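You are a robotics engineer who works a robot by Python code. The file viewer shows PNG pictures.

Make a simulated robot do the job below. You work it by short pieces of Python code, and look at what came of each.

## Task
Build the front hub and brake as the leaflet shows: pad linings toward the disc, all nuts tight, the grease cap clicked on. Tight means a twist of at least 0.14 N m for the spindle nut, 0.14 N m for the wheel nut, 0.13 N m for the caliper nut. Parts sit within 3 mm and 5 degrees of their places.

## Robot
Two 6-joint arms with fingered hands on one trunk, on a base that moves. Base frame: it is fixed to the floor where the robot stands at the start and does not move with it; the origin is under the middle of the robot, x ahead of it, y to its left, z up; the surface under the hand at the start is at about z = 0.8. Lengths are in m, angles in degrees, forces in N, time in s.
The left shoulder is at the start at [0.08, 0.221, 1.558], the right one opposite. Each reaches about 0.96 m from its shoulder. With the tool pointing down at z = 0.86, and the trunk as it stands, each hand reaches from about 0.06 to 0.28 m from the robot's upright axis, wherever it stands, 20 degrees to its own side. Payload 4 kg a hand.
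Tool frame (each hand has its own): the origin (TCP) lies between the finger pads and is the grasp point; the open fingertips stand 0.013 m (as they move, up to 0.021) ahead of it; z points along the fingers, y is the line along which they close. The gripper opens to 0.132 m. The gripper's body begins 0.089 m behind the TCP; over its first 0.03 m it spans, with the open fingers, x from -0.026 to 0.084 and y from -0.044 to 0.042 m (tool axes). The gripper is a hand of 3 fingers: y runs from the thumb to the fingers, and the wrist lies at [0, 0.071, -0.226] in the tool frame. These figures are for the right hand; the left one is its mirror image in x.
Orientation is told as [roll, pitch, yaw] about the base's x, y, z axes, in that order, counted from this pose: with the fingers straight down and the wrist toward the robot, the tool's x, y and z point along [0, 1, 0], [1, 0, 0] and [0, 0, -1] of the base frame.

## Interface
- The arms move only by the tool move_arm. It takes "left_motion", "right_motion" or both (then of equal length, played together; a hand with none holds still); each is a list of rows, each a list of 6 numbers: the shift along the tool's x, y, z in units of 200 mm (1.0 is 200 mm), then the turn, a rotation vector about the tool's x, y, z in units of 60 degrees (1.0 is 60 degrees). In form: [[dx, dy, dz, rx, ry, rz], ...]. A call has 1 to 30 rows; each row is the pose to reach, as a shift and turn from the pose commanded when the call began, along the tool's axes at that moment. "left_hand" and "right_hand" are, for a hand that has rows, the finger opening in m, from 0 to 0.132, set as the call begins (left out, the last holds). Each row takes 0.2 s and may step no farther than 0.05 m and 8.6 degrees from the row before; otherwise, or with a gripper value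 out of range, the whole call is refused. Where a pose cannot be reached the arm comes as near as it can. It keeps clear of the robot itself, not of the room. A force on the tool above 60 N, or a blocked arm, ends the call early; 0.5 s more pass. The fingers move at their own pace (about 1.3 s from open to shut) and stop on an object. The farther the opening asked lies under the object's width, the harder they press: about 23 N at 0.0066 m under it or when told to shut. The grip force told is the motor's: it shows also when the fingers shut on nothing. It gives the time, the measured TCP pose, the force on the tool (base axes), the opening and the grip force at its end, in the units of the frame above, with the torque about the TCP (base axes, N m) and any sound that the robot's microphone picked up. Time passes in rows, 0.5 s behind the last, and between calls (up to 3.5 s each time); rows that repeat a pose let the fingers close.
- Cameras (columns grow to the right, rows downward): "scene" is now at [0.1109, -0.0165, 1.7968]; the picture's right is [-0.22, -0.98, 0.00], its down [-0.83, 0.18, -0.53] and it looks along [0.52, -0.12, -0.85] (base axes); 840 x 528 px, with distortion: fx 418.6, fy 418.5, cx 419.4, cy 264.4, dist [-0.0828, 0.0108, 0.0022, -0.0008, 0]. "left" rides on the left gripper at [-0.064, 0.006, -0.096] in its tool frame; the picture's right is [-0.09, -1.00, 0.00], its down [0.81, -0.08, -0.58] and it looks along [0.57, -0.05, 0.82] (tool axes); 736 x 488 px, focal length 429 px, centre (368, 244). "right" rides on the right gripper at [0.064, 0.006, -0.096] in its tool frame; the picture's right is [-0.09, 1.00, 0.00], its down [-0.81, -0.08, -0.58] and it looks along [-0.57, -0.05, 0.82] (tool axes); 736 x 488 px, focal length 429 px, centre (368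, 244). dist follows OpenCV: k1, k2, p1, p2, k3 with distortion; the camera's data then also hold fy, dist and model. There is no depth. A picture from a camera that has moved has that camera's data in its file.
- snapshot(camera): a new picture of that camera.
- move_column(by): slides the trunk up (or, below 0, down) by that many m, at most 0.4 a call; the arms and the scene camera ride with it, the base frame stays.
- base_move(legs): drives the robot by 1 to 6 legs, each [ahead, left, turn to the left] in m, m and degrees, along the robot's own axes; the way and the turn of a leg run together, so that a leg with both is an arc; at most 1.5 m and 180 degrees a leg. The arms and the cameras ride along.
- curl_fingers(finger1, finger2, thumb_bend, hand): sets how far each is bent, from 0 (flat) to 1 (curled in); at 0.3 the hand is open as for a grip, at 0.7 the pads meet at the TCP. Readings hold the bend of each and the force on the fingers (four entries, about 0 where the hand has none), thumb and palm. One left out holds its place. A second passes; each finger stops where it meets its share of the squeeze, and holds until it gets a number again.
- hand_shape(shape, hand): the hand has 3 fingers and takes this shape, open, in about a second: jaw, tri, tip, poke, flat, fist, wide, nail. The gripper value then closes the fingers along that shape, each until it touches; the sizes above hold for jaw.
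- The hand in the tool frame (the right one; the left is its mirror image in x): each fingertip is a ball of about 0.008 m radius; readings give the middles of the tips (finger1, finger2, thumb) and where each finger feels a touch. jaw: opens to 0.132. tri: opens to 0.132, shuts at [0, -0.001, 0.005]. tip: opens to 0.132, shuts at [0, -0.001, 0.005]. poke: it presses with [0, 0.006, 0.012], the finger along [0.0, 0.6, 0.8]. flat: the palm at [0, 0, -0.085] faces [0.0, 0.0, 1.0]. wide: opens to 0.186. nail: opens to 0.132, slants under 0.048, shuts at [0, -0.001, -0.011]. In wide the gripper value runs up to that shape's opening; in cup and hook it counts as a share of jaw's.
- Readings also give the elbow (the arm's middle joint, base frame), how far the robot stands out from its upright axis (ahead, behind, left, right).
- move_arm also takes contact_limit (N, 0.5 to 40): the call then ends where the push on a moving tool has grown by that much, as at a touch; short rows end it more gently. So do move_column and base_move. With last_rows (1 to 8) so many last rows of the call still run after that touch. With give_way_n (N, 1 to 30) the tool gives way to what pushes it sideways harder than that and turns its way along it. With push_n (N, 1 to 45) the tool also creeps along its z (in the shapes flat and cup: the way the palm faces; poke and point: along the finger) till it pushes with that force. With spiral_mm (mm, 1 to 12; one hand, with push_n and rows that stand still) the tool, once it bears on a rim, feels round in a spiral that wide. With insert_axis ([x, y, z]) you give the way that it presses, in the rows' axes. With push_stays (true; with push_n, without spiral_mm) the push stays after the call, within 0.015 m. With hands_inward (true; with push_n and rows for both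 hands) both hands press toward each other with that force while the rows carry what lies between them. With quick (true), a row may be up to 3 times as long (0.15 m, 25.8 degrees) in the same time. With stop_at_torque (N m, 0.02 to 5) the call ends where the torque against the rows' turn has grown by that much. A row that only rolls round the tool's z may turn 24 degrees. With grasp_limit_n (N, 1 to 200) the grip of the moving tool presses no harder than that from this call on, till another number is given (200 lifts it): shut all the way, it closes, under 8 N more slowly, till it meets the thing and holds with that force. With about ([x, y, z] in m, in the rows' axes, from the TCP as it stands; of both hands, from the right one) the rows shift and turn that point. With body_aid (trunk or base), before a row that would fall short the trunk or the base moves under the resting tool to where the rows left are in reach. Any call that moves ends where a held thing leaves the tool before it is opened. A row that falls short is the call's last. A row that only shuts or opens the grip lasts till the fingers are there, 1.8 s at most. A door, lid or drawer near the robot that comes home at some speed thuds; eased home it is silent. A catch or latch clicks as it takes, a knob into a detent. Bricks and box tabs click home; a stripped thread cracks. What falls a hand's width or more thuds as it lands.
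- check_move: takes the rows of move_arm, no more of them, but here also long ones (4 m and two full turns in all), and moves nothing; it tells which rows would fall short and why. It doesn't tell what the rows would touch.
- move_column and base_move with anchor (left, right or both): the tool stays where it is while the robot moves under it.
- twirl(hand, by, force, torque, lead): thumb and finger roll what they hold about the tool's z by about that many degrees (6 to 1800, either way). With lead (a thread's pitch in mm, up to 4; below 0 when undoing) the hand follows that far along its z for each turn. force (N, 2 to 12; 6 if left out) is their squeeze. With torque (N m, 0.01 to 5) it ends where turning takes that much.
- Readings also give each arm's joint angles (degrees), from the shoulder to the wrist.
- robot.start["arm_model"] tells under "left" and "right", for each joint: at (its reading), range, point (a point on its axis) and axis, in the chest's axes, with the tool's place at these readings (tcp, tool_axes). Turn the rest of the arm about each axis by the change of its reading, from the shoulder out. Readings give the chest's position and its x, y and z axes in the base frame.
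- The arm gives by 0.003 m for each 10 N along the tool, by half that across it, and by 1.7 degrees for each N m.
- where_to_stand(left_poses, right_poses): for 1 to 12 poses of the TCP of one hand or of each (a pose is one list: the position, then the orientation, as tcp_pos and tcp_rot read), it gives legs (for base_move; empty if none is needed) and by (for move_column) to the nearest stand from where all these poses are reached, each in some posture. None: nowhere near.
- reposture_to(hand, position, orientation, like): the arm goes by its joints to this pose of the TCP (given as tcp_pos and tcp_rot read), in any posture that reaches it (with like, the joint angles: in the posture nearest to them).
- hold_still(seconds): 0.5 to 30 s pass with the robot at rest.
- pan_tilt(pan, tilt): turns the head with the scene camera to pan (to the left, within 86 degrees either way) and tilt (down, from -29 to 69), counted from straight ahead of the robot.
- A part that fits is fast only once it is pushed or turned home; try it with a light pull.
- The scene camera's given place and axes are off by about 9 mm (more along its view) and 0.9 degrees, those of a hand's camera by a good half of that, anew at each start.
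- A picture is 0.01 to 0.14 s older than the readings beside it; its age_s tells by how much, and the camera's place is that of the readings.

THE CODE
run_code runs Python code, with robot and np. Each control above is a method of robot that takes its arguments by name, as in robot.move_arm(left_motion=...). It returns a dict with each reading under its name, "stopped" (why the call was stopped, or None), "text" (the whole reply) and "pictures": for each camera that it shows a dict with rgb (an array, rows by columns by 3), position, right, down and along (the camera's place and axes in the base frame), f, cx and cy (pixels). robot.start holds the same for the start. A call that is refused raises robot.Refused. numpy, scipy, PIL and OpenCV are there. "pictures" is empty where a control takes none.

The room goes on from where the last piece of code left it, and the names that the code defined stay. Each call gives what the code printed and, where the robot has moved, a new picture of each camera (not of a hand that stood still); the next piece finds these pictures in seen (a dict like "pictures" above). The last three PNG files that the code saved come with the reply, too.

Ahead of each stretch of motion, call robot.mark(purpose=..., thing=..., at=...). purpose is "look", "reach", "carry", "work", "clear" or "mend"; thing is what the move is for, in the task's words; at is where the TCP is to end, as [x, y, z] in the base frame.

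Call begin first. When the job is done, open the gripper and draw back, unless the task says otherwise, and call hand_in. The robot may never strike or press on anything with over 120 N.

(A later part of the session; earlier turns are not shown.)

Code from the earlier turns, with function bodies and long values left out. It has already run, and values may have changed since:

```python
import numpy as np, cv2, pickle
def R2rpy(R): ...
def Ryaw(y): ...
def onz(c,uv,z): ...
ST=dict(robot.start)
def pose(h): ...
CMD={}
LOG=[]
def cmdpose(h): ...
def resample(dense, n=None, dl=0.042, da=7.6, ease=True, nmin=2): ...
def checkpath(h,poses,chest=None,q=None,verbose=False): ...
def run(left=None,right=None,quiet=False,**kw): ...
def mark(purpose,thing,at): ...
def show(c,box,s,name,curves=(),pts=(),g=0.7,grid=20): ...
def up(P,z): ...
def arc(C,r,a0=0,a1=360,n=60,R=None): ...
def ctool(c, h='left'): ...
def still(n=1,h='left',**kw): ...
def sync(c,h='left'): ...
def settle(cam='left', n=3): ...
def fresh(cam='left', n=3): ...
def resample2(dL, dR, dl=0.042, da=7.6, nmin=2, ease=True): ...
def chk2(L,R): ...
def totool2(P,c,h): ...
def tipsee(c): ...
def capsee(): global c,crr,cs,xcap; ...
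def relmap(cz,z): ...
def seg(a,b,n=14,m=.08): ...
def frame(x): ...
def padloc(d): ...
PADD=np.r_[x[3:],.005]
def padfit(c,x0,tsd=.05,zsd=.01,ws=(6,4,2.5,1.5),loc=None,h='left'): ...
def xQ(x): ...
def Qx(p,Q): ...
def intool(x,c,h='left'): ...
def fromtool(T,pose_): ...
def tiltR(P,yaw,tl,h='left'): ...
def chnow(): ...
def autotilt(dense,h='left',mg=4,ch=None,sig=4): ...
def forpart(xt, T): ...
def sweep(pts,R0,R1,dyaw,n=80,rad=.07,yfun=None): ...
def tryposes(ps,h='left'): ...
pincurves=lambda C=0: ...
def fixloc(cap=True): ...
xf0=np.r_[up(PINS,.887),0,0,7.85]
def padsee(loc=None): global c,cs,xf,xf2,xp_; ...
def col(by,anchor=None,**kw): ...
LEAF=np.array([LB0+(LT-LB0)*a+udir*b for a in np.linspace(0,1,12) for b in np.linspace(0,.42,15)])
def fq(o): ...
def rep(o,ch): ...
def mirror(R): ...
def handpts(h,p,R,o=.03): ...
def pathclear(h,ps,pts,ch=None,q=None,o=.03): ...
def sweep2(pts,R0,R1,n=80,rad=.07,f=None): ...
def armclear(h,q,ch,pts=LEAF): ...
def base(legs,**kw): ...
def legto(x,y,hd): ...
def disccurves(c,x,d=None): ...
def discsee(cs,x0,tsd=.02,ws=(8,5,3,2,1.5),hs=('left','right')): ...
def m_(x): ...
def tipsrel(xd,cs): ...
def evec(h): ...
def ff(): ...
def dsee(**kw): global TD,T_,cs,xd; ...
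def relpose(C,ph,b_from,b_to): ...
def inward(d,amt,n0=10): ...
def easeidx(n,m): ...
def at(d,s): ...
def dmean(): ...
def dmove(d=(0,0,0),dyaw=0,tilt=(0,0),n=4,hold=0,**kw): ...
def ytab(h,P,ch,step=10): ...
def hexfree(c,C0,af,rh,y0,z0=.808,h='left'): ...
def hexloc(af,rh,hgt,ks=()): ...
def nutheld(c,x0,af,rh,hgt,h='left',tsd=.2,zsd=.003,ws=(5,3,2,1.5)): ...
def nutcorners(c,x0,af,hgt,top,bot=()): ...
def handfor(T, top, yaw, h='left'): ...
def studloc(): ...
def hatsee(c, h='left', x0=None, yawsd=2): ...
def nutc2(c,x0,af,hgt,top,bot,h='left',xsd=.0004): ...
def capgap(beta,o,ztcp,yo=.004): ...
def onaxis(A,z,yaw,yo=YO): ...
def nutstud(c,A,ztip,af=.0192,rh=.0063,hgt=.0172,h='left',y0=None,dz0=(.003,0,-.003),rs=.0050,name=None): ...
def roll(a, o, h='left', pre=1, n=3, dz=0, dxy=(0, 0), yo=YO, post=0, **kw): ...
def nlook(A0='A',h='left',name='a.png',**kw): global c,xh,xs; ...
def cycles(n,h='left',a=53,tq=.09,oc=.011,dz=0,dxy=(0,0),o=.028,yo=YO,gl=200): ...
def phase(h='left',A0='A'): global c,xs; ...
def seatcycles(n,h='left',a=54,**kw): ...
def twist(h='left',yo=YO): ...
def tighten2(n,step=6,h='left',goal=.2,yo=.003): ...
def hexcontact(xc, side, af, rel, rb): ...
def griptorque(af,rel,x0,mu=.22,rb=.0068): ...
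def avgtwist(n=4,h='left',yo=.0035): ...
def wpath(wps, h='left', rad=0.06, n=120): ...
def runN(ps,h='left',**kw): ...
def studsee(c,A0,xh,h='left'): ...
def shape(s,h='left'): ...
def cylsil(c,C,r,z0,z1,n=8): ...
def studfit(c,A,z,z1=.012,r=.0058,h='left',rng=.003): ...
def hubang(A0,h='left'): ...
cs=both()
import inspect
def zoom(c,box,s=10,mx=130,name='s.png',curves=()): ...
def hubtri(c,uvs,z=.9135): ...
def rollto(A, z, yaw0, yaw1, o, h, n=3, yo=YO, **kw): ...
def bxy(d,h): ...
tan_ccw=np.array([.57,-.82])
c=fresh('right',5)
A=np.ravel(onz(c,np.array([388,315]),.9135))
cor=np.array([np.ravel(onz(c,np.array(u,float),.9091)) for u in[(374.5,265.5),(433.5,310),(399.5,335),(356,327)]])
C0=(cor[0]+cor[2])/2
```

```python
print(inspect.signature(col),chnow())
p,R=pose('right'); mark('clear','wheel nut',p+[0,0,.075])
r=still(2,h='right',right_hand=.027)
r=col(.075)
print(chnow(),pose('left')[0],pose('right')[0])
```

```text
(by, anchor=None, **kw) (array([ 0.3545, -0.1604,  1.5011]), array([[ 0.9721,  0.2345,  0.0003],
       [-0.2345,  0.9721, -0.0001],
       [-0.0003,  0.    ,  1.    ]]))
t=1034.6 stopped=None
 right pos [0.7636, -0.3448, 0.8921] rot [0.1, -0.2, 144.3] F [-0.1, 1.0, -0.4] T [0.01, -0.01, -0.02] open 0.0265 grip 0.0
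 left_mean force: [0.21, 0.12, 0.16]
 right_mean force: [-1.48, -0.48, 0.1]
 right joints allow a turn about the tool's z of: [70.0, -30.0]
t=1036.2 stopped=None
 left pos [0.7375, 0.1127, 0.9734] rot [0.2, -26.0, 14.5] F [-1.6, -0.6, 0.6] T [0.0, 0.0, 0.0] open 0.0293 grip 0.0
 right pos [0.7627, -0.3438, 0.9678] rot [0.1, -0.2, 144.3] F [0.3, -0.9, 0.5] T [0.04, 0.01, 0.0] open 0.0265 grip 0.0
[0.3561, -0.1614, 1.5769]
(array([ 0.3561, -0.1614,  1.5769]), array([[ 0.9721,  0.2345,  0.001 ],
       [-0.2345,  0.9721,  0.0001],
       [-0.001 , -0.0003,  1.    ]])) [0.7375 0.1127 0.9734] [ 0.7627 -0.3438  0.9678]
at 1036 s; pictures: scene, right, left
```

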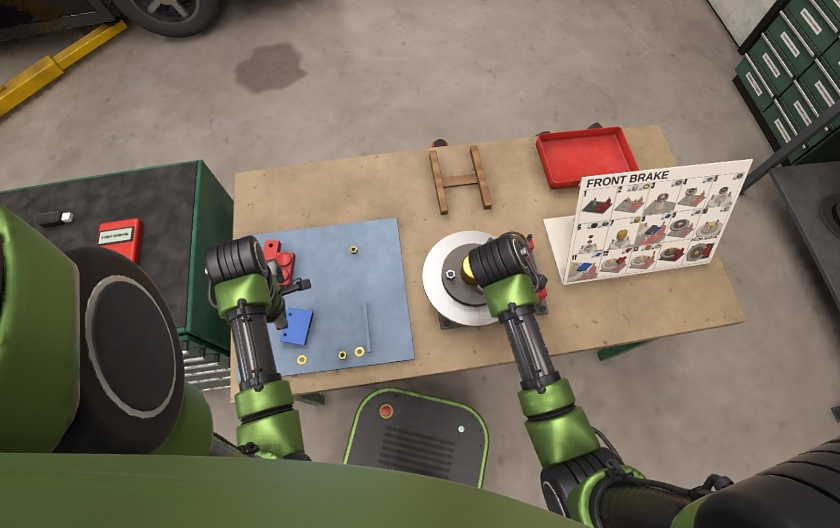

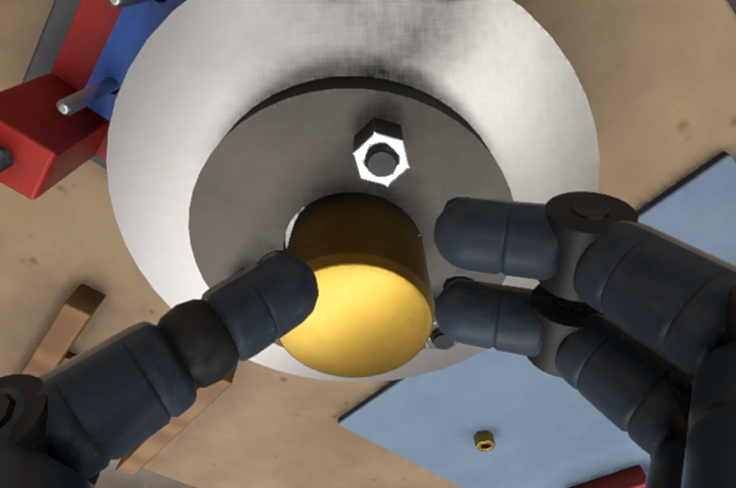

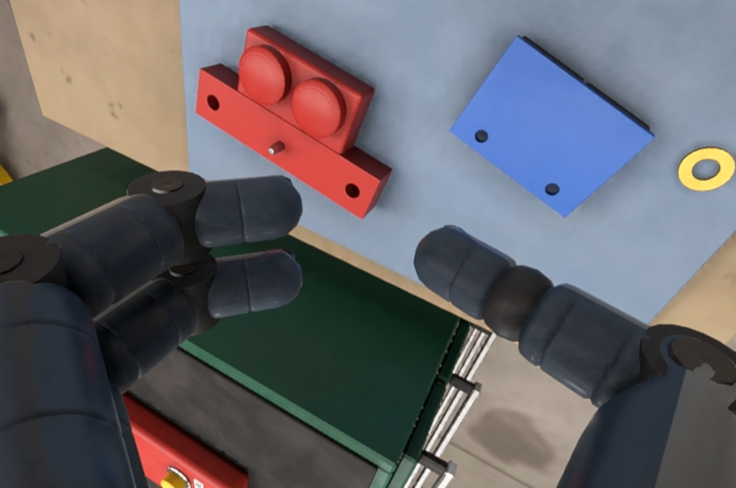

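```python
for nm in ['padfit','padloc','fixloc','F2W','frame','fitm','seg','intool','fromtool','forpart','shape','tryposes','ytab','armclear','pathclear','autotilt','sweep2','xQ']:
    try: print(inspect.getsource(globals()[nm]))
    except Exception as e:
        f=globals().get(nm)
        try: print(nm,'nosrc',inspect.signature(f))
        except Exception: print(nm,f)
print(PADD); print(xf0)
cL_old=cs['left']; settle('left'); c=fresh('left',4); cs['left']=c
```

```text
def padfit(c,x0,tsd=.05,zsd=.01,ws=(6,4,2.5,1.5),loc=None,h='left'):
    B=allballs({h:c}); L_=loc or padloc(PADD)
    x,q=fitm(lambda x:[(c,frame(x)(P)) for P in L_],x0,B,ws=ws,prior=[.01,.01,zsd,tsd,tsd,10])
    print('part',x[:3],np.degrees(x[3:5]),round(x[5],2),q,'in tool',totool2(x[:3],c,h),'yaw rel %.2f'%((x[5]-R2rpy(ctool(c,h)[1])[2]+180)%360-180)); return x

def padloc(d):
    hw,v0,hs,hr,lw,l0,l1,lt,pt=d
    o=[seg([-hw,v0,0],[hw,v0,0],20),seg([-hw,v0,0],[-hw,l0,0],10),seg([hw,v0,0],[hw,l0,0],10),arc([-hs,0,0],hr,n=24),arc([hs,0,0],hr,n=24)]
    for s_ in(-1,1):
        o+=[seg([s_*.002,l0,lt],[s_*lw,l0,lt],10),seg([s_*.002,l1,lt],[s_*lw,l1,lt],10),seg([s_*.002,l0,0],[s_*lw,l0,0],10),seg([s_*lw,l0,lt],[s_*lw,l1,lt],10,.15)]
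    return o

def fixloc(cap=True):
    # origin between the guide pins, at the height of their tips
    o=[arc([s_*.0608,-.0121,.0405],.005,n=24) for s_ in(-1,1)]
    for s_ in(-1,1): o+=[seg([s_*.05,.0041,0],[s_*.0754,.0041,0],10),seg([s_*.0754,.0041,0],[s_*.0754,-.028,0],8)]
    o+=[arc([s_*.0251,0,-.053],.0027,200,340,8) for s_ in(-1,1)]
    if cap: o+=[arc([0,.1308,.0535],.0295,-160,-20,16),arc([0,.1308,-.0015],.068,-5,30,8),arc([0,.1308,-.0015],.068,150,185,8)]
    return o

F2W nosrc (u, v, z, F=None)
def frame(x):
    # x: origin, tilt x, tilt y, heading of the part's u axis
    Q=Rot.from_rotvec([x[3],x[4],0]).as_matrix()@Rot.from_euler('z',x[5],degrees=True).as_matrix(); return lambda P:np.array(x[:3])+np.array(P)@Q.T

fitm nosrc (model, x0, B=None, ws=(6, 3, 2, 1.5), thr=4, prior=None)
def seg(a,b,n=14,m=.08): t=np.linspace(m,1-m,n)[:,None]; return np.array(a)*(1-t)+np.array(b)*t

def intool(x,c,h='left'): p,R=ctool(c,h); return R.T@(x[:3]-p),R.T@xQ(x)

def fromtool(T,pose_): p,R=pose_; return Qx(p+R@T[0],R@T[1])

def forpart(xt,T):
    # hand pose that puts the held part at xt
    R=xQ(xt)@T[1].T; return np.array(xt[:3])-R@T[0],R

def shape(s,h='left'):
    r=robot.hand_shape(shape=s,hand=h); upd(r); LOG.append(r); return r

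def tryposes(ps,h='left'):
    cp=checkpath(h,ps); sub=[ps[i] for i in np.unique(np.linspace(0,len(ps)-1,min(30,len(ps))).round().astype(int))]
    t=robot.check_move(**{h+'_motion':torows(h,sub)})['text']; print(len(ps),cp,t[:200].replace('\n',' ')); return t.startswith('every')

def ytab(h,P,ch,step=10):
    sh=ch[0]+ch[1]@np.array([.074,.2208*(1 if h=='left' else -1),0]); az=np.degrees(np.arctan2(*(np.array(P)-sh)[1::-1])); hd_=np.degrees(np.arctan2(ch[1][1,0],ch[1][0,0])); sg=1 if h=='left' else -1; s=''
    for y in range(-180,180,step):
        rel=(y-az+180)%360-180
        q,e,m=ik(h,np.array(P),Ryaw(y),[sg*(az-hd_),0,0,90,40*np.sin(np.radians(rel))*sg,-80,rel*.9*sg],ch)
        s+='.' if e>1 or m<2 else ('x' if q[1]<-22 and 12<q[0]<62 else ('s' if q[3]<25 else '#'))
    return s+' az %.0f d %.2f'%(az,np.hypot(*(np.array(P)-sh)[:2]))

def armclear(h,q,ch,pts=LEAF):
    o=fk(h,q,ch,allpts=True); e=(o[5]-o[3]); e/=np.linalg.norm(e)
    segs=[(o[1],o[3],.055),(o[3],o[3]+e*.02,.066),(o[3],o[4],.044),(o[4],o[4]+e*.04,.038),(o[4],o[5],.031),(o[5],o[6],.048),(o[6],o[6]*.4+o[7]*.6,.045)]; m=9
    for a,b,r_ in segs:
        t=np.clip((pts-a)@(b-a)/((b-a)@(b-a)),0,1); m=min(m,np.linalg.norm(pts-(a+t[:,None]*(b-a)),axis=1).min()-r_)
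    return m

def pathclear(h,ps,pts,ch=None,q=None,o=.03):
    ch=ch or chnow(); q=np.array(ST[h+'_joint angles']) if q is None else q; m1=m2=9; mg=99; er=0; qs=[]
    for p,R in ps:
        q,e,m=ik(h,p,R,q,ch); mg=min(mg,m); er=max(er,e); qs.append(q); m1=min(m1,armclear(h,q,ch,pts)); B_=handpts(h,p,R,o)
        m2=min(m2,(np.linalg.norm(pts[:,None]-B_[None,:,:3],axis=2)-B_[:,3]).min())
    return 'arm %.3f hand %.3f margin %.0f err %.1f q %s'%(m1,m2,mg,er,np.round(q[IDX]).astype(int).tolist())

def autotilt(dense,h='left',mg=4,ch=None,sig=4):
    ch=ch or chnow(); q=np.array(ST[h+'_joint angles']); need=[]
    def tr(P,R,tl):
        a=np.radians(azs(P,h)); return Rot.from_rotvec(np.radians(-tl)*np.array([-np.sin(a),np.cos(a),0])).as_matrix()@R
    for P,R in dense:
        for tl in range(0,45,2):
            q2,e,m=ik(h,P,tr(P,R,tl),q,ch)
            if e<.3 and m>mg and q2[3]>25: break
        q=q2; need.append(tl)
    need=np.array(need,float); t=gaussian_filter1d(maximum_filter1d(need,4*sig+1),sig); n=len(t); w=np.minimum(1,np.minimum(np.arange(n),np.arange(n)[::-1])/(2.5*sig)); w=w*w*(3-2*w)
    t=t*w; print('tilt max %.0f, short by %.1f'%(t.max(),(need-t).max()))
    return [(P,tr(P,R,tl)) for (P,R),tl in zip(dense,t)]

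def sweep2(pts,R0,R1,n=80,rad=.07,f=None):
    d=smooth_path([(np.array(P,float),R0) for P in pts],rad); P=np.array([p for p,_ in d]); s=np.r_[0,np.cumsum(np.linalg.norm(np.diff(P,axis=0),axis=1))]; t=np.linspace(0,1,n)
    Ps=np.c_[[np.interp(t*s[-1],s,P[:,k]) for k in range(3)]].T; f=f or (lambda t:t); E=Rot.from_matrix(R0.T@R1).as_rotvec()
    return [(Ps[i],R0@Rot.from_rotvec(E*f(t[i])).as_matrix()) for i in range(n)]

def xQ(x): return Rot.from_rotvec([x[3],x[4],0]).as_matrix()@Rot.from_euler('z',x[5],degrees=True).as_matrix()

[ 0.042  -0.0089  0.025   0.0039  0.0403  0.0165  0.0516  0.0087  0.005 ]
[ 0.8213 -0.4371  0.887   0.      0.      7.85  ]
at 1036 s; pictures: none, as the robot has not moved
```

```python
PADB=[seg([-.042,-.0089,0],[.042,-.0089,0],20),seg([-.042,.0516,0],[.042,.0516,0],20),seg([-.042,-.0089,0],[-.042,.0516,0],16),seg([.042,-.0089,0],[.042,.0516,0],16),arc([-.025,0,0],.0039,n=24),arc([.025,0,0],.0039,n=24)]
h1=np.ravel(onz(c,np.array([482,136.]),.822)); h2=np.ravel(onz(c,np.array([552,189.]),.822)); print(h1,h2)
xp=padfit(c,np.r_[(h1+h2)/2,0,0,np.degrees(np.arctan2(*(h2-h1)[1::-1]))],tsd=.01,loc=PADB)
show(c,(420,20,700,240),3.5,'s.png',[frame(xp)(P) for P in PADB])
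zoom(c,(180,10,410,230),4,mx=220,name='a.png')
```

```text
[0.7279 0.1313 0.822 ] [0.6783 0.1393 0.822 ]
part [0.7035 0.135  0.8234] [-0.9922  0.0798] 171.01 inl 114/120 med 0.15 in tool [ 0.0294 -0.0909  0.1243] yaw rel 156.54
at 1036 s; pictures: s.png, a.png
```

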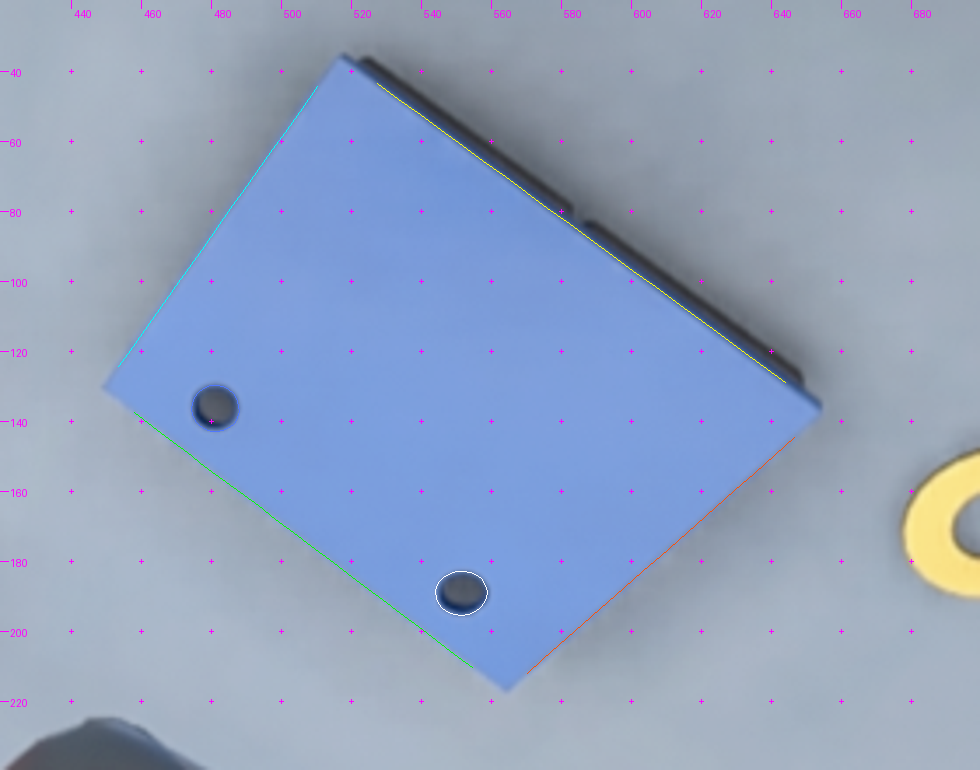

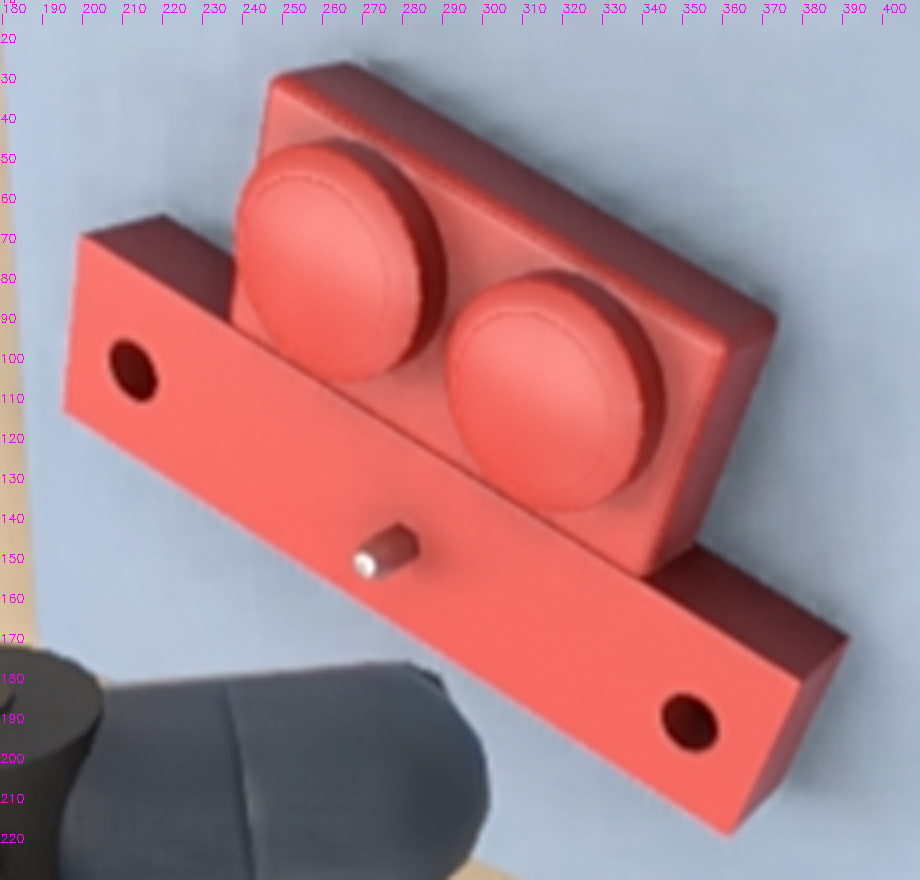

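```python
xp[3:5]=0; xp[2]=.8222
PO=frame(xp)([0,.032,0]); print(PO)
ch=chnow()
print(ytab('left',up(PO,.824),ch)); print(ytab('left',up(PO,.87),ch)); PD=frame(xf0)([0,.032,0])+[.001,-.0015,0]; print(PD,ytab('left',up(PD,.888),ch)); print(ytab('left',up(PD,.93),ch))
CMD['left']=None; CMD['right']=None
p,R=cmdpose('left'); yg=xp[5]-180
dL=sweep2([p,up(PO,.885)+[.008,.003,0],up(PO,.862)],R,Ryaw(yg),rad=.03)
pr,Rr=cmdpose('right'); PR=np.array([.63,-.57,.97])
dR=sweep2([pr,[.70,-.43,.98],PR],Rr,Ryaw(118),rad=.08)
L_,R_=resample2(dL,dR); print(len(L_)); print(chk2(L_,R_)); print(checkpath('left',L_),checkpath('right',R_))
print(pathclear('right',R_,LEAF))
```

```text
[0.6985 0.1034 0.8222]
xx.xxxxx#########################xxx az 17 d 0.23
xx.xxxxxxx######........#######xxxxx az 17 d 0.23
[ 0.8179 -0.4069  0.887 ] ###s...................########.#### az -53 d 0.56
######..............s##########.#### az -53 d 0.56
8
every row is in reach
left fingertips at the last pose, as now bent (base frame): [[0.72, 0.088, 0.872], [0.724, 0.112, 0.873], [0.675, 0.107, 0.874]]
right fingertips at the last pose, as now bent (base frame): [[0.609, -0.557, 0.98], [0.63, -0.546, 0.98], [0.64, -0.59, 0.982]]
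{'err': np.float64(0.0), 'margin': np.float64(0.4), 'jump': np.float64(5.2), 'elbow': 88, 'q': array([  25.,  -11.,    0.,   88.,  -14., -115.,  -22.])} {'err': np.float64(0.0), 'margin': np.float64(32.3), 'jump': np.float64(8.3), 'elbow': 104, 'q': array([  14.,  -21.,    0.,  114.,  -25.,  -61., -140.])}
arm 0.196 hand 0.167 margin 32 err 0.0 q [14, -21, 114, -25, -61, -140]
at 1036 s; pictures: scene
```

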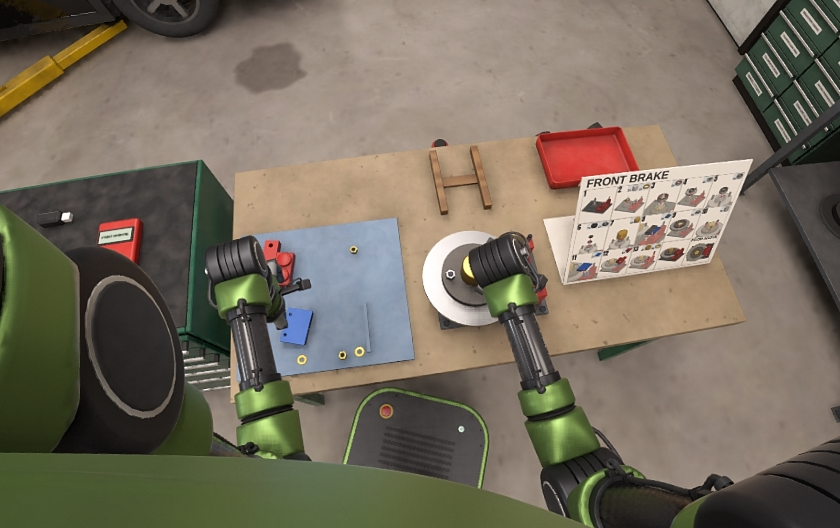

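```python
dL=sweep2([p,up(PO,.885)+[.008,.003,0],up(PO,.852)],R,Ryaw(yg),rad=.03)
L_,R_=resample2(dL,dR); print(checkpath('left',L_))
mark('reach','outer pad',up(PO,.824))
r=run(left=L_,right=R_,left_hand=.098)
settle('left'); c=fresh('left',4); cs['left']=c
xp=padfit(c,xp,tsd=.01,loc=PADB)
print({k:v for k,v in r.items() if 'finger' in k or 'tips' in k})
```

```text
{'err': np.float64(0.0), 'margin': np.float64(1.8), 'jump': np.float64(5.7), 'elbow': 85, 'q': array([  25.,  -10.,    0.,   85.,  -14., -113.,  -21.])}
t=1038.4 stopped=None
 left pos [0.6985, 0.1023, 0.8518] rot [0.2, 0.0, -9.1] F [0.0, -0.7, 0.6] T [0.0, -0.04, -0.01] open 0.0972 grip 0.2
 right pos [0.6296, -0.5705, 0.9691] rot [0.1, -0.1, 118.0] F [-0.3, 0.2, -0.6] T [0.01, 0.01, -0.03] open 0.0264 grip 0.1
 left joints allow a turn about the tool's z of: [120.0, -150.0]
 right joints allow a turn about the tool's z of: [80.0, -20.0]
part [0.7032 0.1342 0.8228] [-1.0599  0.2256] 171.01 inl 111/120 med 0.18 in tool [0.0323 0.0004 0.0295] yaw rel -179.99
{'left_finger forces': [0.0, 0.0, 0.0, 0.1, 0.0, 0.1], 'left_fingertips': [[-0.012, 0.0573, 0.0061], [0.012, 0.057, 0.0055], [0.0, -0.0581, 0.0031]], 'right_finger forces': [0.1, 0.1, 0.1, 0.1, 0.0, 0.0], 'right_fingertips': [[0.0124, 0.0226, -0.0106], [-0.012, 0.0225, -0.0111], [0.0003, -0.0221, -0.012]]}
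at 1038 s; pictures: scene, right, left
```

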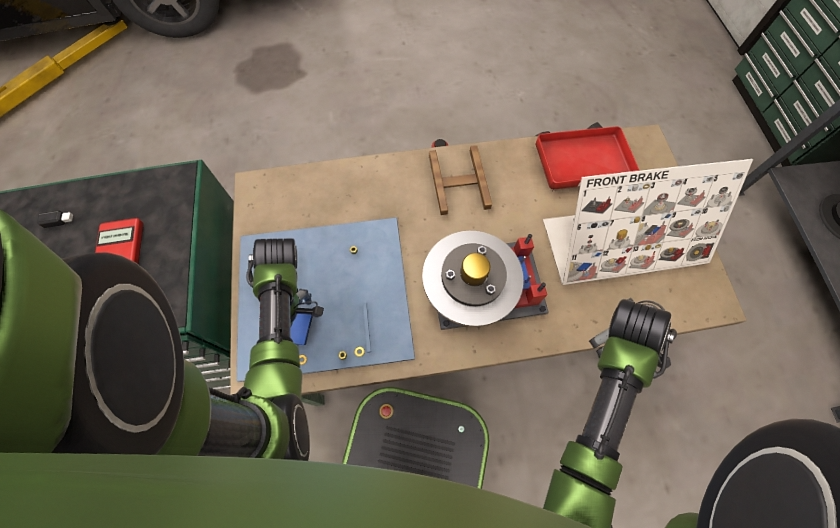

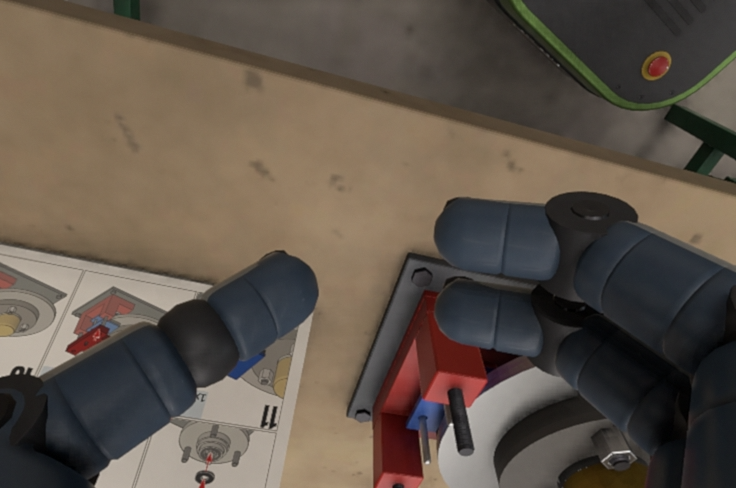

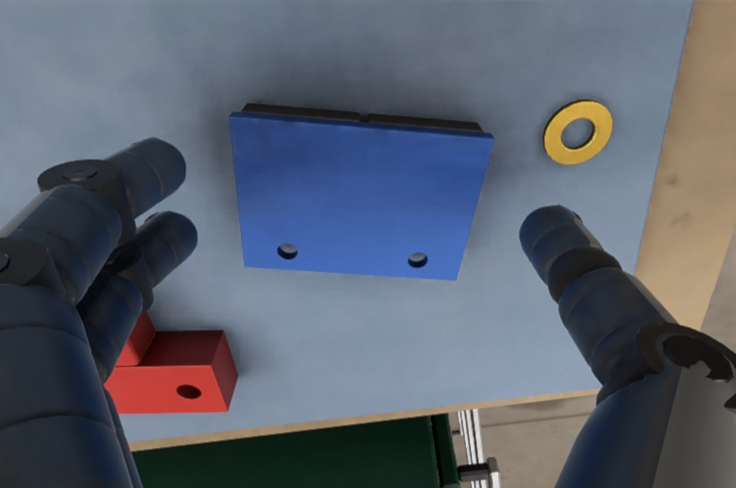

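```python
sync(c,'left'); p,R=cmdpose('left'); xp[3:5]=0
PO=frame(xp)([0,.031,0]); P=up(PO,.8238); Rg=Ryaw(xp[5]-180)
r=run(left=[(p+(P-p)*s,Rg) for s in(.3,.65,.9,1)])
mark('work','outer pad',P)
r=still(4,left_hand=.076,grasp_limit_n=18); print(r.get('left_touch'),r['left_fingertips'])
```

```text
t=1039.6 stopped=None
 left pos [0.699, 0.1042, 0.8237] rot [0.2, 0.0, -9.0] F [1.2, -0.1, -0.8] T [0.02, -0.01, 0.06] open 0.0972 grip 0.2
 left joints allow a turn about the tool's z of: [120.0, -170.0]
t=1041.4 stopped=None
 left pos [0.6988, 0.1043, 0.8236] rot [0.2, -0.1, -9.0] F [0.4, 0.2, -0.4] T [0.03, 0.0, 0.0] open 0.0789 grip 10.1
 left_mean force: [-0.12, -0.05, 0.07]
 left_touch: [[-0.0119, 0.0412, 0.0058], [0.0122, 0.0406, 0.0054], [-0.0004, -0.0432, 0.0037]]
 right_mean force: [0.14, -0.01, 0.02]
 left joints allow a turn about the tool's z of: [120.0, -170.0]
[[-0.0119, 0.0412, 0.0058], [0.0122, 0.0406, 0.0054], [-0.0004, -0.0432, 0.0037]] [[-0.0115, 0.0473, 0.005], [0.0123, 0.0461, 0.005], [-0.0001, -0.0494, 0.0046]]
at 1041 s; pictures: scene, left
```

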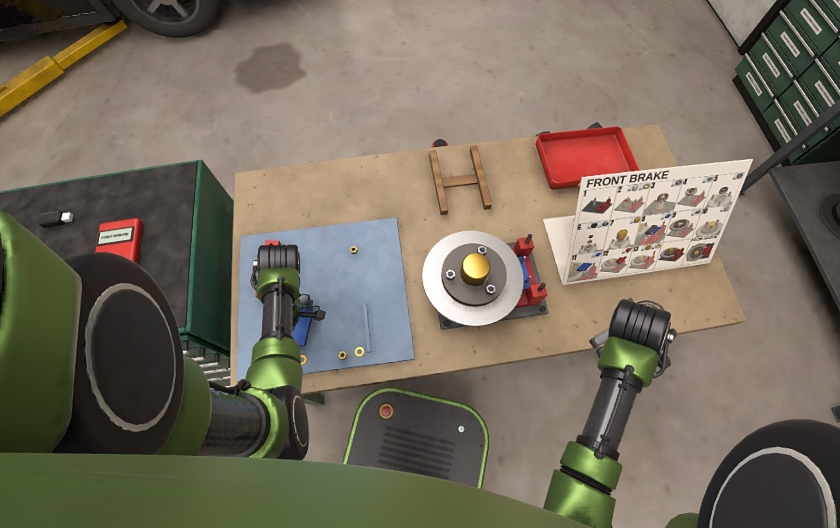

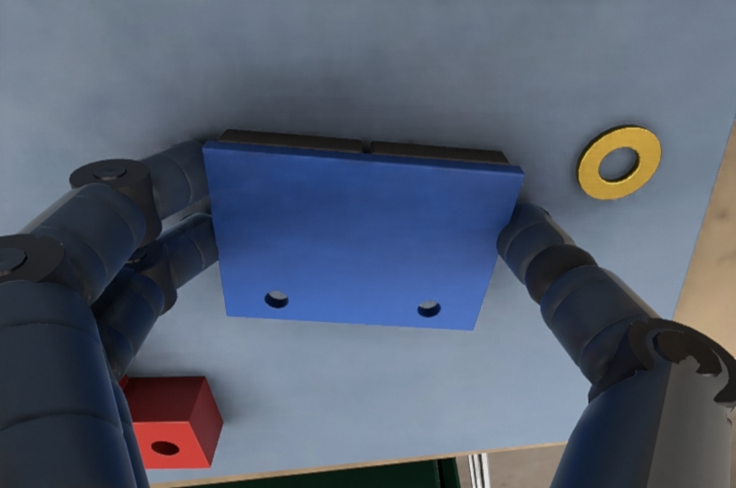

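```python
p,R=cmdpose('left')
mark('carry','outer pad',up(PD,.888))
r=run(left=[(p+np.array([0,0,d]),R) for d in(0,0,.004,.012,.022,.030)],left_hand=.071); print(r.get('left_touch'))
settle('left'); c=fresh('left',4); cs['left']=c
x0=xp.copy(); x0[2]+=.03
xp=padfit(c,x0,tsd=.05,loc=PADB); Tp=intool(xp,c)
```

```text
t=1043.1 stopped=None
 left pos [0.6996, 0.1048, 0.8531] rot [0.2, -0.1, -9.0] F [-0.1, 0.4, -1.7] T [0.02, 0.05, 0.02] open 0.0778 grip 18.1
 left_touch: [[-0.0114, 0.0409, 0.0059], [0.0126, 0.041, 0.0049], [-0.0005, -0.0429, 0.0033]]
 left joints allow a turn about the tool's z of: [120.0, -10.0]
[[-0.0114, 0.0409, 0.0059], [0.0126, 0.041, 0.0049], [-0.0005, -0.0429, 0.0033]]
part [0.7025 0.1346 0.8528] [-1.3919  0.3886] 171.12 inl 90/106 med 0.29 in tool [ 0.0307 -0.0003  0.0013] yaw rel -179.94
at 1043 s; pictures: scene, left
```

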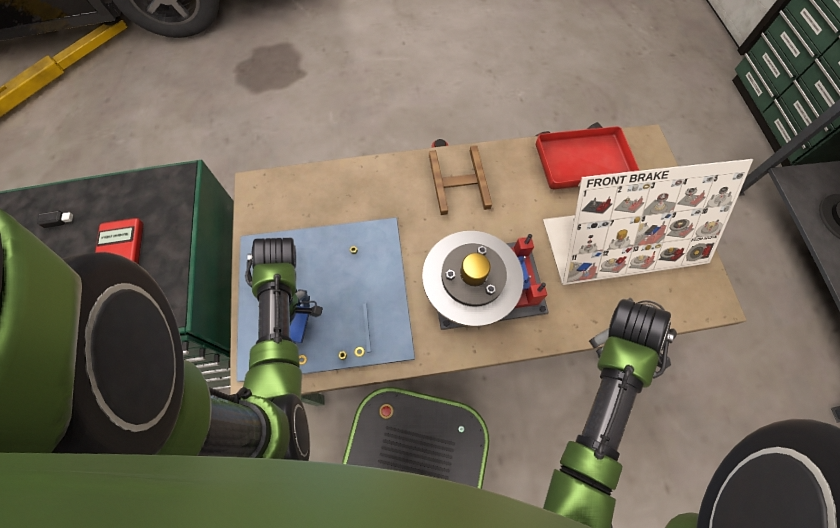

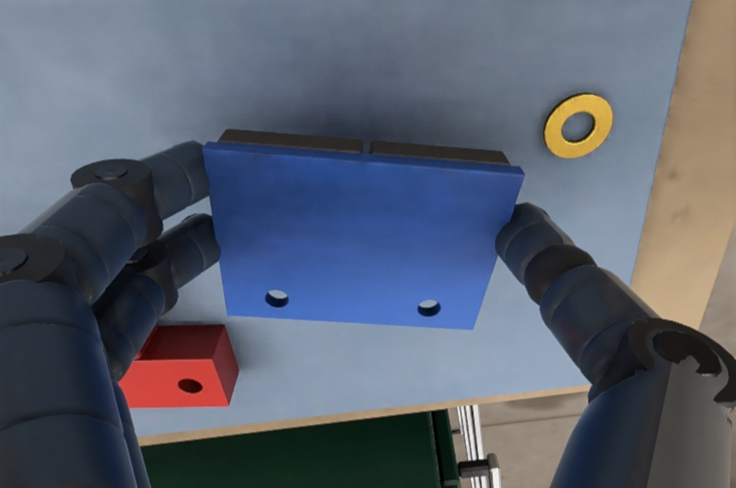

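```python
xq=xp.copy(); xq[3:5]=0; Tp=intool(xq,c); sync(c,'left'); p,R=cmdpose('left')
xt=xf0.copy(); xt[:3]+=[.001,-.0015,.022]
Ph,Rh=forpart(xt,Tp); yh=R2rpy(Rh)[2]; print(Ph,R2rpy(Rh))
dn=wpath([(p,-9),([.715,.03,.868],-65),([.745,-.09,.93],-108),([.79,-.235,.985],-148),(up(Ph,.98)+[-.002,.01,0],yh),(Ph,yh)],rad=.05)
ps=resample(dn,dl=.04); print(len(ps)); print(tryposes(ps,'left')); print(pathclear('left',ps,LEAF,o=.08))
print(np.round([np.r_[q[0],R2rpy(q[1])[2]] for q in ps],3))
```

```text
[ 0.8178 -0.4081  0.9102] [   0.1824   -0.1485 -172.2143]
25
25 {'err': np.float64(0.0), 'margin': np.float64(2.2), 'jump': np.float64(10.9), 'elbow': 47, 'q': array([-46.,  27.,   0.,  47., -41., -64., -98.])} every row is in reach left fingertips at the last pose, as now bent (base frame): [[0.771, -0.402, 0.906], [0.774, -0.426, 0.906], [0.866, -0.401, 0.907]]
True
arm 0.106 hand 0.112 margin 2 err 0.0 q [-46, 27, 47, -41, -64, -98]
[[   0.699    0.099    0.855  -13.177]
 [   0.702    0.089    0.857  -20.772]
 [   0.704    0.079    0.859  -28.366]
 [   0.706    0.068    0.861  -35.961]
 [   0.708    0.058    0.863  -43.556]
 [   0.711    0.048    0.865  -51.15 ]
 [   0.713    0.038    0.867  -58.745]
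 [   0.716    0.024    0.871  -66.339]
 [   0.721    0.005    0.881  -73.934]
 [   0.727   -0.016    0.892  -81.529]
 [   0.732   -0.037    0.903  -89.123]
 [   0.737   -0.059    0.914  -96.718]
 [   0.743   -0.08     0.925 -104.312]
 [   0.75    -0.105    0.935 -111.907]
 [   0.758   -0.132    0.946 -119.502]
 [   0.766   -0.159    0.956 -127.096]
 [   0.775   -0.187    0.967 -134.691]
 [   0.784   -0.215    0.977 -142.286]
 [   0.792   -0.25     0.983 -149.8  ]
 [   0.799   -0.289    0.983 -156.045]
 [   0.805   -0.329    0.982 -161.914]
 [   0.811   -0.368    0.979 -167.722]
 [   0.816   -0.398    0.957 -171.76 ]
 [   0.817   -0.406    0.926 -172.193]
 [   0.818   -0.408    0.91  -172.214]]
at 1043 s; pictures: scene
```

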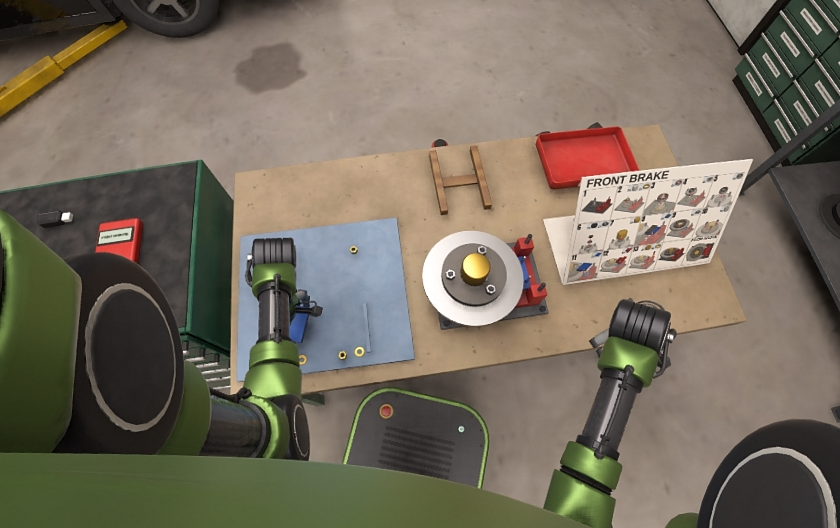

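```python
r=run(left=ps)
settle('left'); c=fresh('left',4); cs['left']=c
xp=padfit(c,fromtool(Tp,ctool(c,'left')),tsd=.03,loc=PADB)
```

```text
t=1045.6 stopped=stopped in row 11 (left hand): the held thing left the tool; the commanded pose is now the measured one
 left pos [0.7225, 0.0055, 0.88] rot [-0.4, 0.3, -73.5] F [-0.6, -0.7, -0.2] T [-0.02, -0.01, -0.02] open 0.0712 grip 0.1
 left joints allow a turn about the tool's z of: [110.0, -20.0]
 stopped in row 11 (left hand): the held thing left the tool; the commanded pose is now the measured one
part [0.7548 0.0145 0.8805] [0.0774 0.7184] 103.28 inl 2/2 med 0.04 in tool [0.034  0.0002 0.0003] yaw rel 176.62
at 1046 s; pictures: scene, left
```

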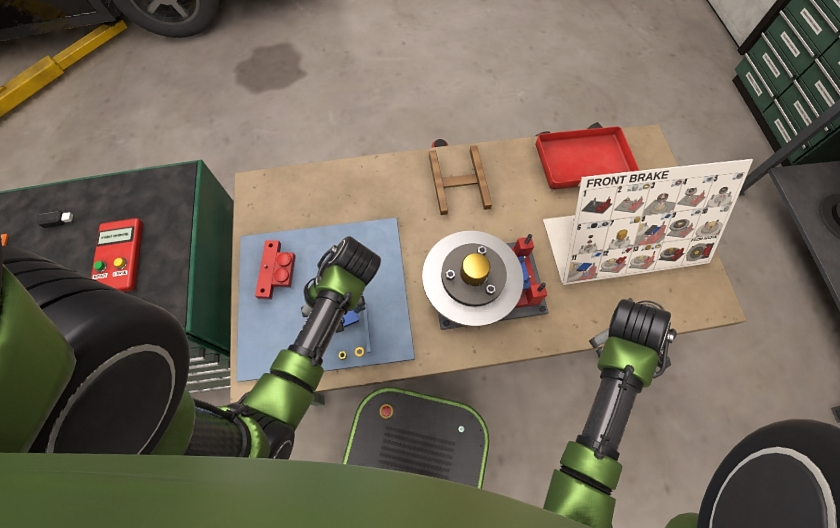

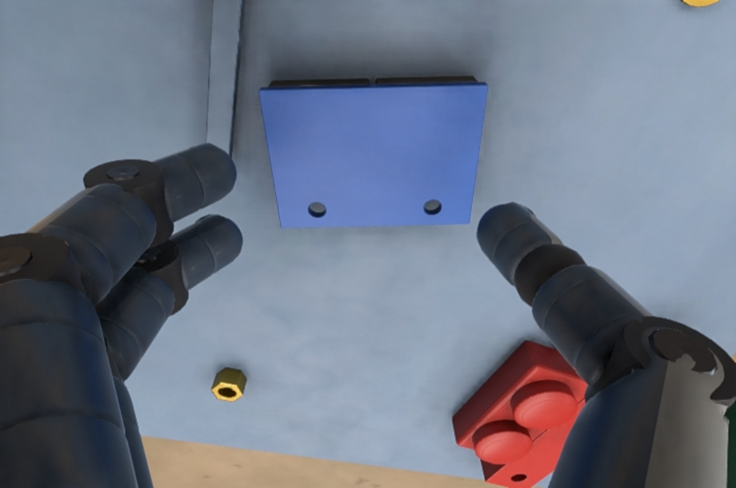

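```python
print(r['text'][:1500])
for i,q in enumerate(LOG):
    for h in('left','right'):
        o=q.get(h+'_opening'); g=q.get(h+'_grip_force')
        if o and .07<o<.085 and g and g>2 and q.get(h+'_touch'): print(i,round(q['time'],1),h,q[h+'_tcp_pos'],q[h+'_tcp_rot'],o,g,q[h+'_touch'],q.get(h+'_finger forces'),q.get(h+'_finger bends',q.get(h+'_bends')))
```

```text
time: 1045.6
left_tcp_pos: [0.7225, 0.0055, 0.88]
left_tcp_rot: [-0.4, 0.3, -73.5]
left_force: [-0.6, -0.7, -0.2]
left_ft_torque: [-0.02, -0.01, -0.02]
left_opening: 0.0712
left_grip_force: 0.1
left_shape: nail
left_bend: [0.49, 0.49, 0.48]
left_finger forces: [0.0, 0.1, 0.0, 0.0, 0.0, 0.1]
left_fingertips: [[-0.0115, 0.0427, 0.0055], [0.0118, 0.0429, 0.0054], [-0.0003, -0.0434, 0.0032]]
left_joint angles: [-7.2, -13.9, 0.0, 93.8, -31.9, -104.8, -54.3]
left_elbow: [0.4335, 0.0546, 1.202]
right_tcp_pos: [0.6298, -0.5705, 0.969]
right_tcp_rot: [0.2, -0.1, 118.0]
right_force: [-0.5, 0.8, -1.4]
right_ft_torque: [0.02, 0.0, 0.0]
right_opening: 0.0264
right_grip_force: 0.1
right_shape: nail
right_bend: [0.67, 0.67, 0.48]
right_finger forces: [0.1, 0.0, 0.0, 0.0, 0.0, 0.1]
right_fingertips: [[0.0124, 0.0226, -0.0106], [-0.012, 0.0225, -0.0111], [0.0003, -0.0221, -0.012]]
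right_joint angles: [14.3, -21.1, 0.0, 114.6, -24.4, -61.1, -140.3]
right_elbow: [0.2923, -0.3456, 1.2113]
left joints allow a turn about the tool's z of: [110.0, -20.0]
trunk travel left (down, up): [-0.829, 0.011]
robot x, y, heading: [0.3504, -0.1631, -13.5]
stands out: [0.424, 0.29, 0.318, 0.399]
chest position: [0.3558, -0.1616, 1.5769]
chest axes: [[0.9721, -0.2344, -0.0009], [0.2344, 0.9721, -0.0001], [0.0009, -0.0001, 1.0]]
head pan, tilt: [12.0, 67.9]
stopped in row 11 (left hand): the held thing left the tool; the commanded pose is now the measured one
195 463.3 left [0.8059, -0.0072, 0.8228] [0.1, -0.1, -111.4] 0.0767 4.9 [[-0.0112, 0.0422, 0.0096], [0.0118, 0.0415, 0.0091], [-0.0007, -0.0415, 0.0071]] [2.3, 1.9, 0.0, 0.1, 4.7, 0.0] None
196 464.7 left [0.8056, -0.0065, 0.8417] [0.1, -0.1, -111.4] 0.0752 14.1 [[-0.0108, 0.0397, 0.0063], [0.0121, 0.0409, 0.006], [-0.0001, -0.0404, 0.0048]] [5.9, 5.4, 0.0, 0.0, 11.2, 0.0] None
197 466.7 left [0.8056, -0.0062, 0.842] [0.1, -0.1, -111.4] 0.0744 14.2 [[-0.011, 0.04, 0.0054], [0.0114, 0.0406, 0.0061], [-0.0002, -0.0403, 0.0045]] [8.1, 7.1, 0.0, 0.0, 15.1, 0.0] None
198 472.3 left [0.8182, -0.401, 0.9984] [-2.4, -0.8, 8.3] 0.0741 13.9 [[-0.0107, 0.0395, 0.0048], [0.012, 0.0415, 0.0056], [-0.0004, -0.0402, 0.0043]] [7.2, 7.0, 0.1, 0.0, 14.0, 0.0] None
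199 474.0 left [0.8178, -0.4028, 0.9243] [-2.4, -0.8, 8.2] 0.0741 13.5 [[-0.0121, 0.0393, 0.0041], [0.0123, 0.0412, 0.0063], [0.0003, -0.0405, 0.0037]] [7.2, 7.1, 0.0, 0.0, 14.1, 0.0] None
200 475.0 left [0.8149, -0.403, 0.9061] [-2.8, -1.4, 8.3] 0.0741 14.2 [[-0.0111, 0.0402, 0.0057], [0.0114, 0.0408, 0.0058], [-0.0006, -0.04, 0.0039]] [7.2, 7.1, 0.0, 0.1, 14.1, 0.0] None
201 478.4 left [0.8155, -0.4014, 0.8594] [-2.9, -1.3, 8.4] 0.0741 13.7 [[-0.0108, 0.0394, 0.0052], [0.0121, 0.0418, 0.0062], [-0.0006, -0.0398, 0.0048]] [7.5, 7.1, 0.0, 0.1, 14.1, 0.0] None
479 1041.4 left [0.6988, 0.1043, 0.8236] [0.2, -0.1, -9.0] 0.0789 10.1 [[-0.0119, 0.0412, 0.0058], [0.0122, 0.0406, 0.0054], [-0.0004, -0.0432, 0.0037]] [4.9, 5.5, 0.0, 0.0, 10.3, 0.0] None
480 1043.1 left [0.6996, 0.1048, 0.8531] [0.2, -0.1, -9.0] 0.0778 18.1 [[-0.0114, 0.0409, 0.0059], [0.0126, 0.041, 0.0049], [-0.0005, -0.0429, 0.0033]] [8.7, 10.0, 0.0, 0.0, 18.6, 0.0] None
at 1046 s; pictures: none, as the robot has not moved
```

```python
print(LOG[195]['left_shape'],LOG[196]['left_shape'],[q.get('heard') for q in LOG[-3:]])
h1=np.ravel(onz(c,np.array([317,209.]),.822)); h2=np.ravel(onz(c,np.array([433,207.]),.822))
xp=padfit(c,np.r_[(h1+h2)/2,0,0,np.degrees(np.arctan2(*(h2-h1)[1::-1]))],tsd=.01,loc=PADB)
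Q=xQ(xp)
for uv in[(231,140),(241,5),(208,135),(213,5),(236,140),(245,5)]:
    for z in(.808,.813): print(uv,z,np.round(Q.T@(np.ravel(onz(c,np.array(uv,float),z))-xp[:3]),4),end='  ')
    print()
zoom(c,(180,0,330,170),5,mx=200)
```

```text
tip tip [None, None, None]
part [0.746  0.0208 0.8221] [-0.1572  0.8252] 112.89 inl 113/120 med 0.18 in tool [ 0.0279 -0.0082  0.0588] yaw rel -173.76
(231, 140) 0.808 [-0.0609  0.0269 -0.0143]  (231, 140) 0.813 [-0.0592  0.0289 -0.0093]  
(241, 5) 0.808 [-0.0469  0.0772 -0.0151]  (241, 5) 0.813 [-0.0456  0.0778 -0.0101]  
(208, 135) 0.808 [-0.0701  0.0293 -0.0143]  (208, 135) 0.813 [-0.0682  0.0312 -0.0093]  
(213, 5) 0.808 [-0.057   0.0775 -0.015 ]  (213, 5) 0.813 [-0.0554  0.078  -0.0101]  
(236, 140) 0.808 [-0.0587  0.0268 -0.0143]  (236, 140) 0.813 [-0.0571  0.0288 -0.0093]  
(245, 5) 0.808 [-0.0455  0.0772 -0.0151]  (245, 5) 0.813 [-0.0442  0.0778 -0.0101]
at 1046 s; pictures: s.png
```

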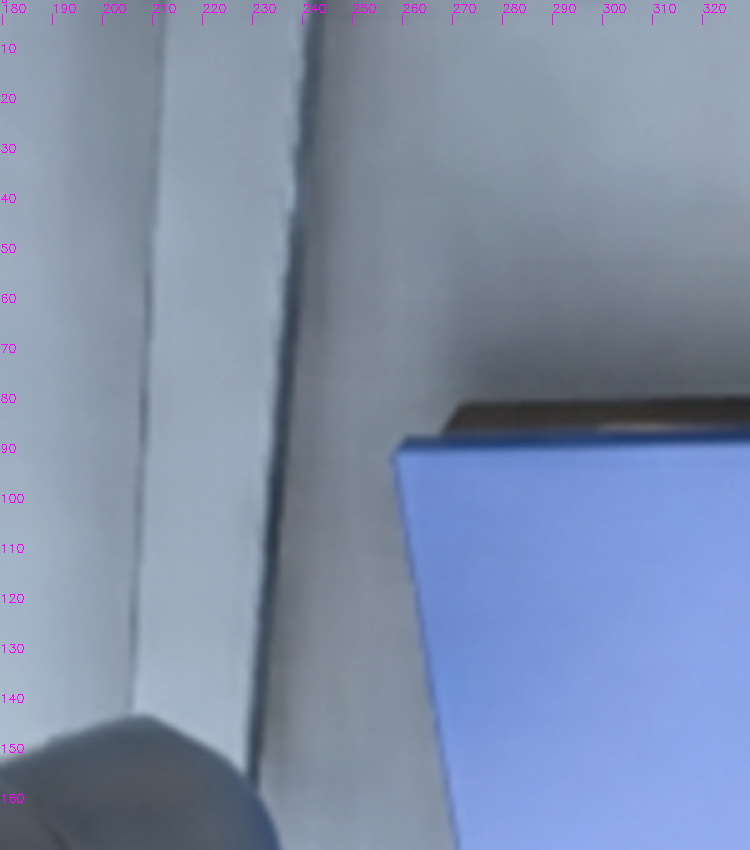

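```python
for i in(193,194,195,196,197,198,199,200,201,202,478,479,480):
    q=LOG[i]; print(i,q['time'],q['left_shape'],q['left_tcp_pos'],q['left_opening'],q['left_grip_force'],q['left_bend'],q['left_fingertips'],q['left_force'])
```

```text
193 460.6 tip [0.8047, -0.0058, 0.8284] 0.0959 0.1 [0.41, 0.41, 0.41] [[-0.0124, 0.0558, 0.0055], [0.0117, 0.056, 0.0049], [-0.0004, -0.0569, 0.0042]] [0.1, -0.2, -0.6]
194 462.1 tip [0.8058, -0.0072, 0.8224] 0.0959 0.0 [0.41, 0.41, 0.41] [[-0.0124, 0.0558, 0.0055], [0.0117, 0.056, 0.0049], [-0.0004, -0.0569, 0.0042]] [-0.8, 0.2, 0.3]
195 463.3 tip [0.8059, -0.0072, 0.8228] 0.0767 4.9 [0.46, 0.46, 0.47] [[-0.0119, 0.0469, 0.0046], [0.0118, 0.0467, 0.0054], [0.0, -0.0465, 0.0035]] [0.2, 0.5, 2.2]
196 464.7 tip [0.8056, -0.0065, 0.8417] 0.0752 14.1 [0.47, 0.47, 0.48] [[-0.0118, 0.0464, 0.0062], [0.0116, 0.0467, 0.0047], [0.0005, -0.046, 0.0041]] [-0.1, 0.5, -2.5]
197 466.7 tip [0.8056, -0.0062, 0.842] 0.0744 14.2 [0.47, 0.47, 0.48] [[-0.0118, 0.0455, 0.0048], [0.0116, 0.0467, 0.0047], [0.0005, -0.046, 0.0041]] [-0.6, -0.3, -2.0]
198 472.3 tip [0.8182, -0.401, 0.9984] 0.0741 13.9 [0.47, 0.47, 0.48] [[-0.0118, 0.0455, 0.0048], [0.0116, 0.0467, 0.0047], [0.0005, -0.046, 0.0041]] [0.4, -0.3, -1.7]
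199 474.0 tip [0.8178, -0.4028, 0.9243] 0.0741 13.5 [0.47, 0.47, 0.48] [[-0.0118, 0.0455, 0.0048], [0.0116, 0.0467, 0.0047], [0.0005, -0.046, 0.0041]] [-0.9, 0.4, -2.2]
200 475.0 tip [0.8149, -0.403, 0.9061] 0.0741 14.2 [0.47, 0.47, 0.48] [[-0.0118, 0.0455, 0.0048], [0.0116, 0.0467, 0.0047], [0.0005, -0.046, 0.0041]] [-0.1, -0.3, -2.3]
201 478.4 tip [0.8155, -0.4014, 0.8594] 0.0741 13.7 [0.47, 0.47, 0.48] [[-0.0118, 0.0455, 0.0048], [0.0116, 0.0467, 0.0047], [0.0005, -0.046, 0.0041]] [1.1, 0.0, 0.7]
202 480.9 tip [0.8158, -0.4015, 0.9024] 0.0901 0.2 [0.43, 0.42, 0.43] [[-0.0127, 0.0532, 0.0059], [0.0117, 0.0538, 0.0049], [-0.0006, -0.0553, 0.0045]] [1.3, 0.8, 0.0]
478 1039.6 nail [0.699, 0.1042, 0.8237] 0.0972 0.2 [0.4, 0.4, 0.41] [[-0.012, 0.0573, 0.0061], [0.012, 0.057, 0.0055], [0.0, -0.0581, 0.0031]] [1.2, -0.1, -0.8]
479 1041.4 nail [0.6988, 0.1043, 0.8236] 0.0789 10.1 [0.46, 0.46, 0.46] [[-0.0115, 0.0473, 0.005], [0.0123, 0.0461, 0.005], [-0.0001, -0.0494, 0.0046]] [0.4, 0.2, -0.4]
480 1043.1 nail [0.6996, 0.1048, 0.8531] 0.0778 18.1 [0.46, 0.47, 0.47] [[-0.0115, 0.0473, 0.005], [0.0123, 0.0461, 0.005], [0.0006, -0.0478, 0.0042]] [-0.1, 0.4, -1.7]
at 1046 s; pictures: none, as the robot has not moved
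```

```python
sync(c,'left'); p,R=cmdpose('left'); xp[3:5]=0
P=up(frame(xp)([.005,.028,0]),.838); Rg=Ryaw(xp[5]-180)
mark('mend','outer pad',up(P,.822))
ps=resample(sweep2([p,up(P,.85),P],R,Rg,rad=.015),dl=.015)
r=run(left=ps,left_hand=.098)
settle('left'); c=fresh('left',4); cs['left']=c
xp=padfit(c,xp,tsd=.01,loc=PADB)
```

```text
t=1046.7 stopped=None
 left pos [0.7178, 0.0142, 0.8376] rot [0.1, 0.1, -67.4] F [-0.4, 0.5, 0.6] T [0.0, -0.01, -0.01] open 0.0973 grip 0.1
 left joints allow a turn about the tool's z of: [110.0, -230.0]
part [0.7466 0.0214 0.8227] [-0.1737  0.521 ] 112.75 inl 110/120 med 0.26 in tool [0.0291 0.0053 0.0163] yaw rel -179.93
at 1047 s; pictures: scene, left
```

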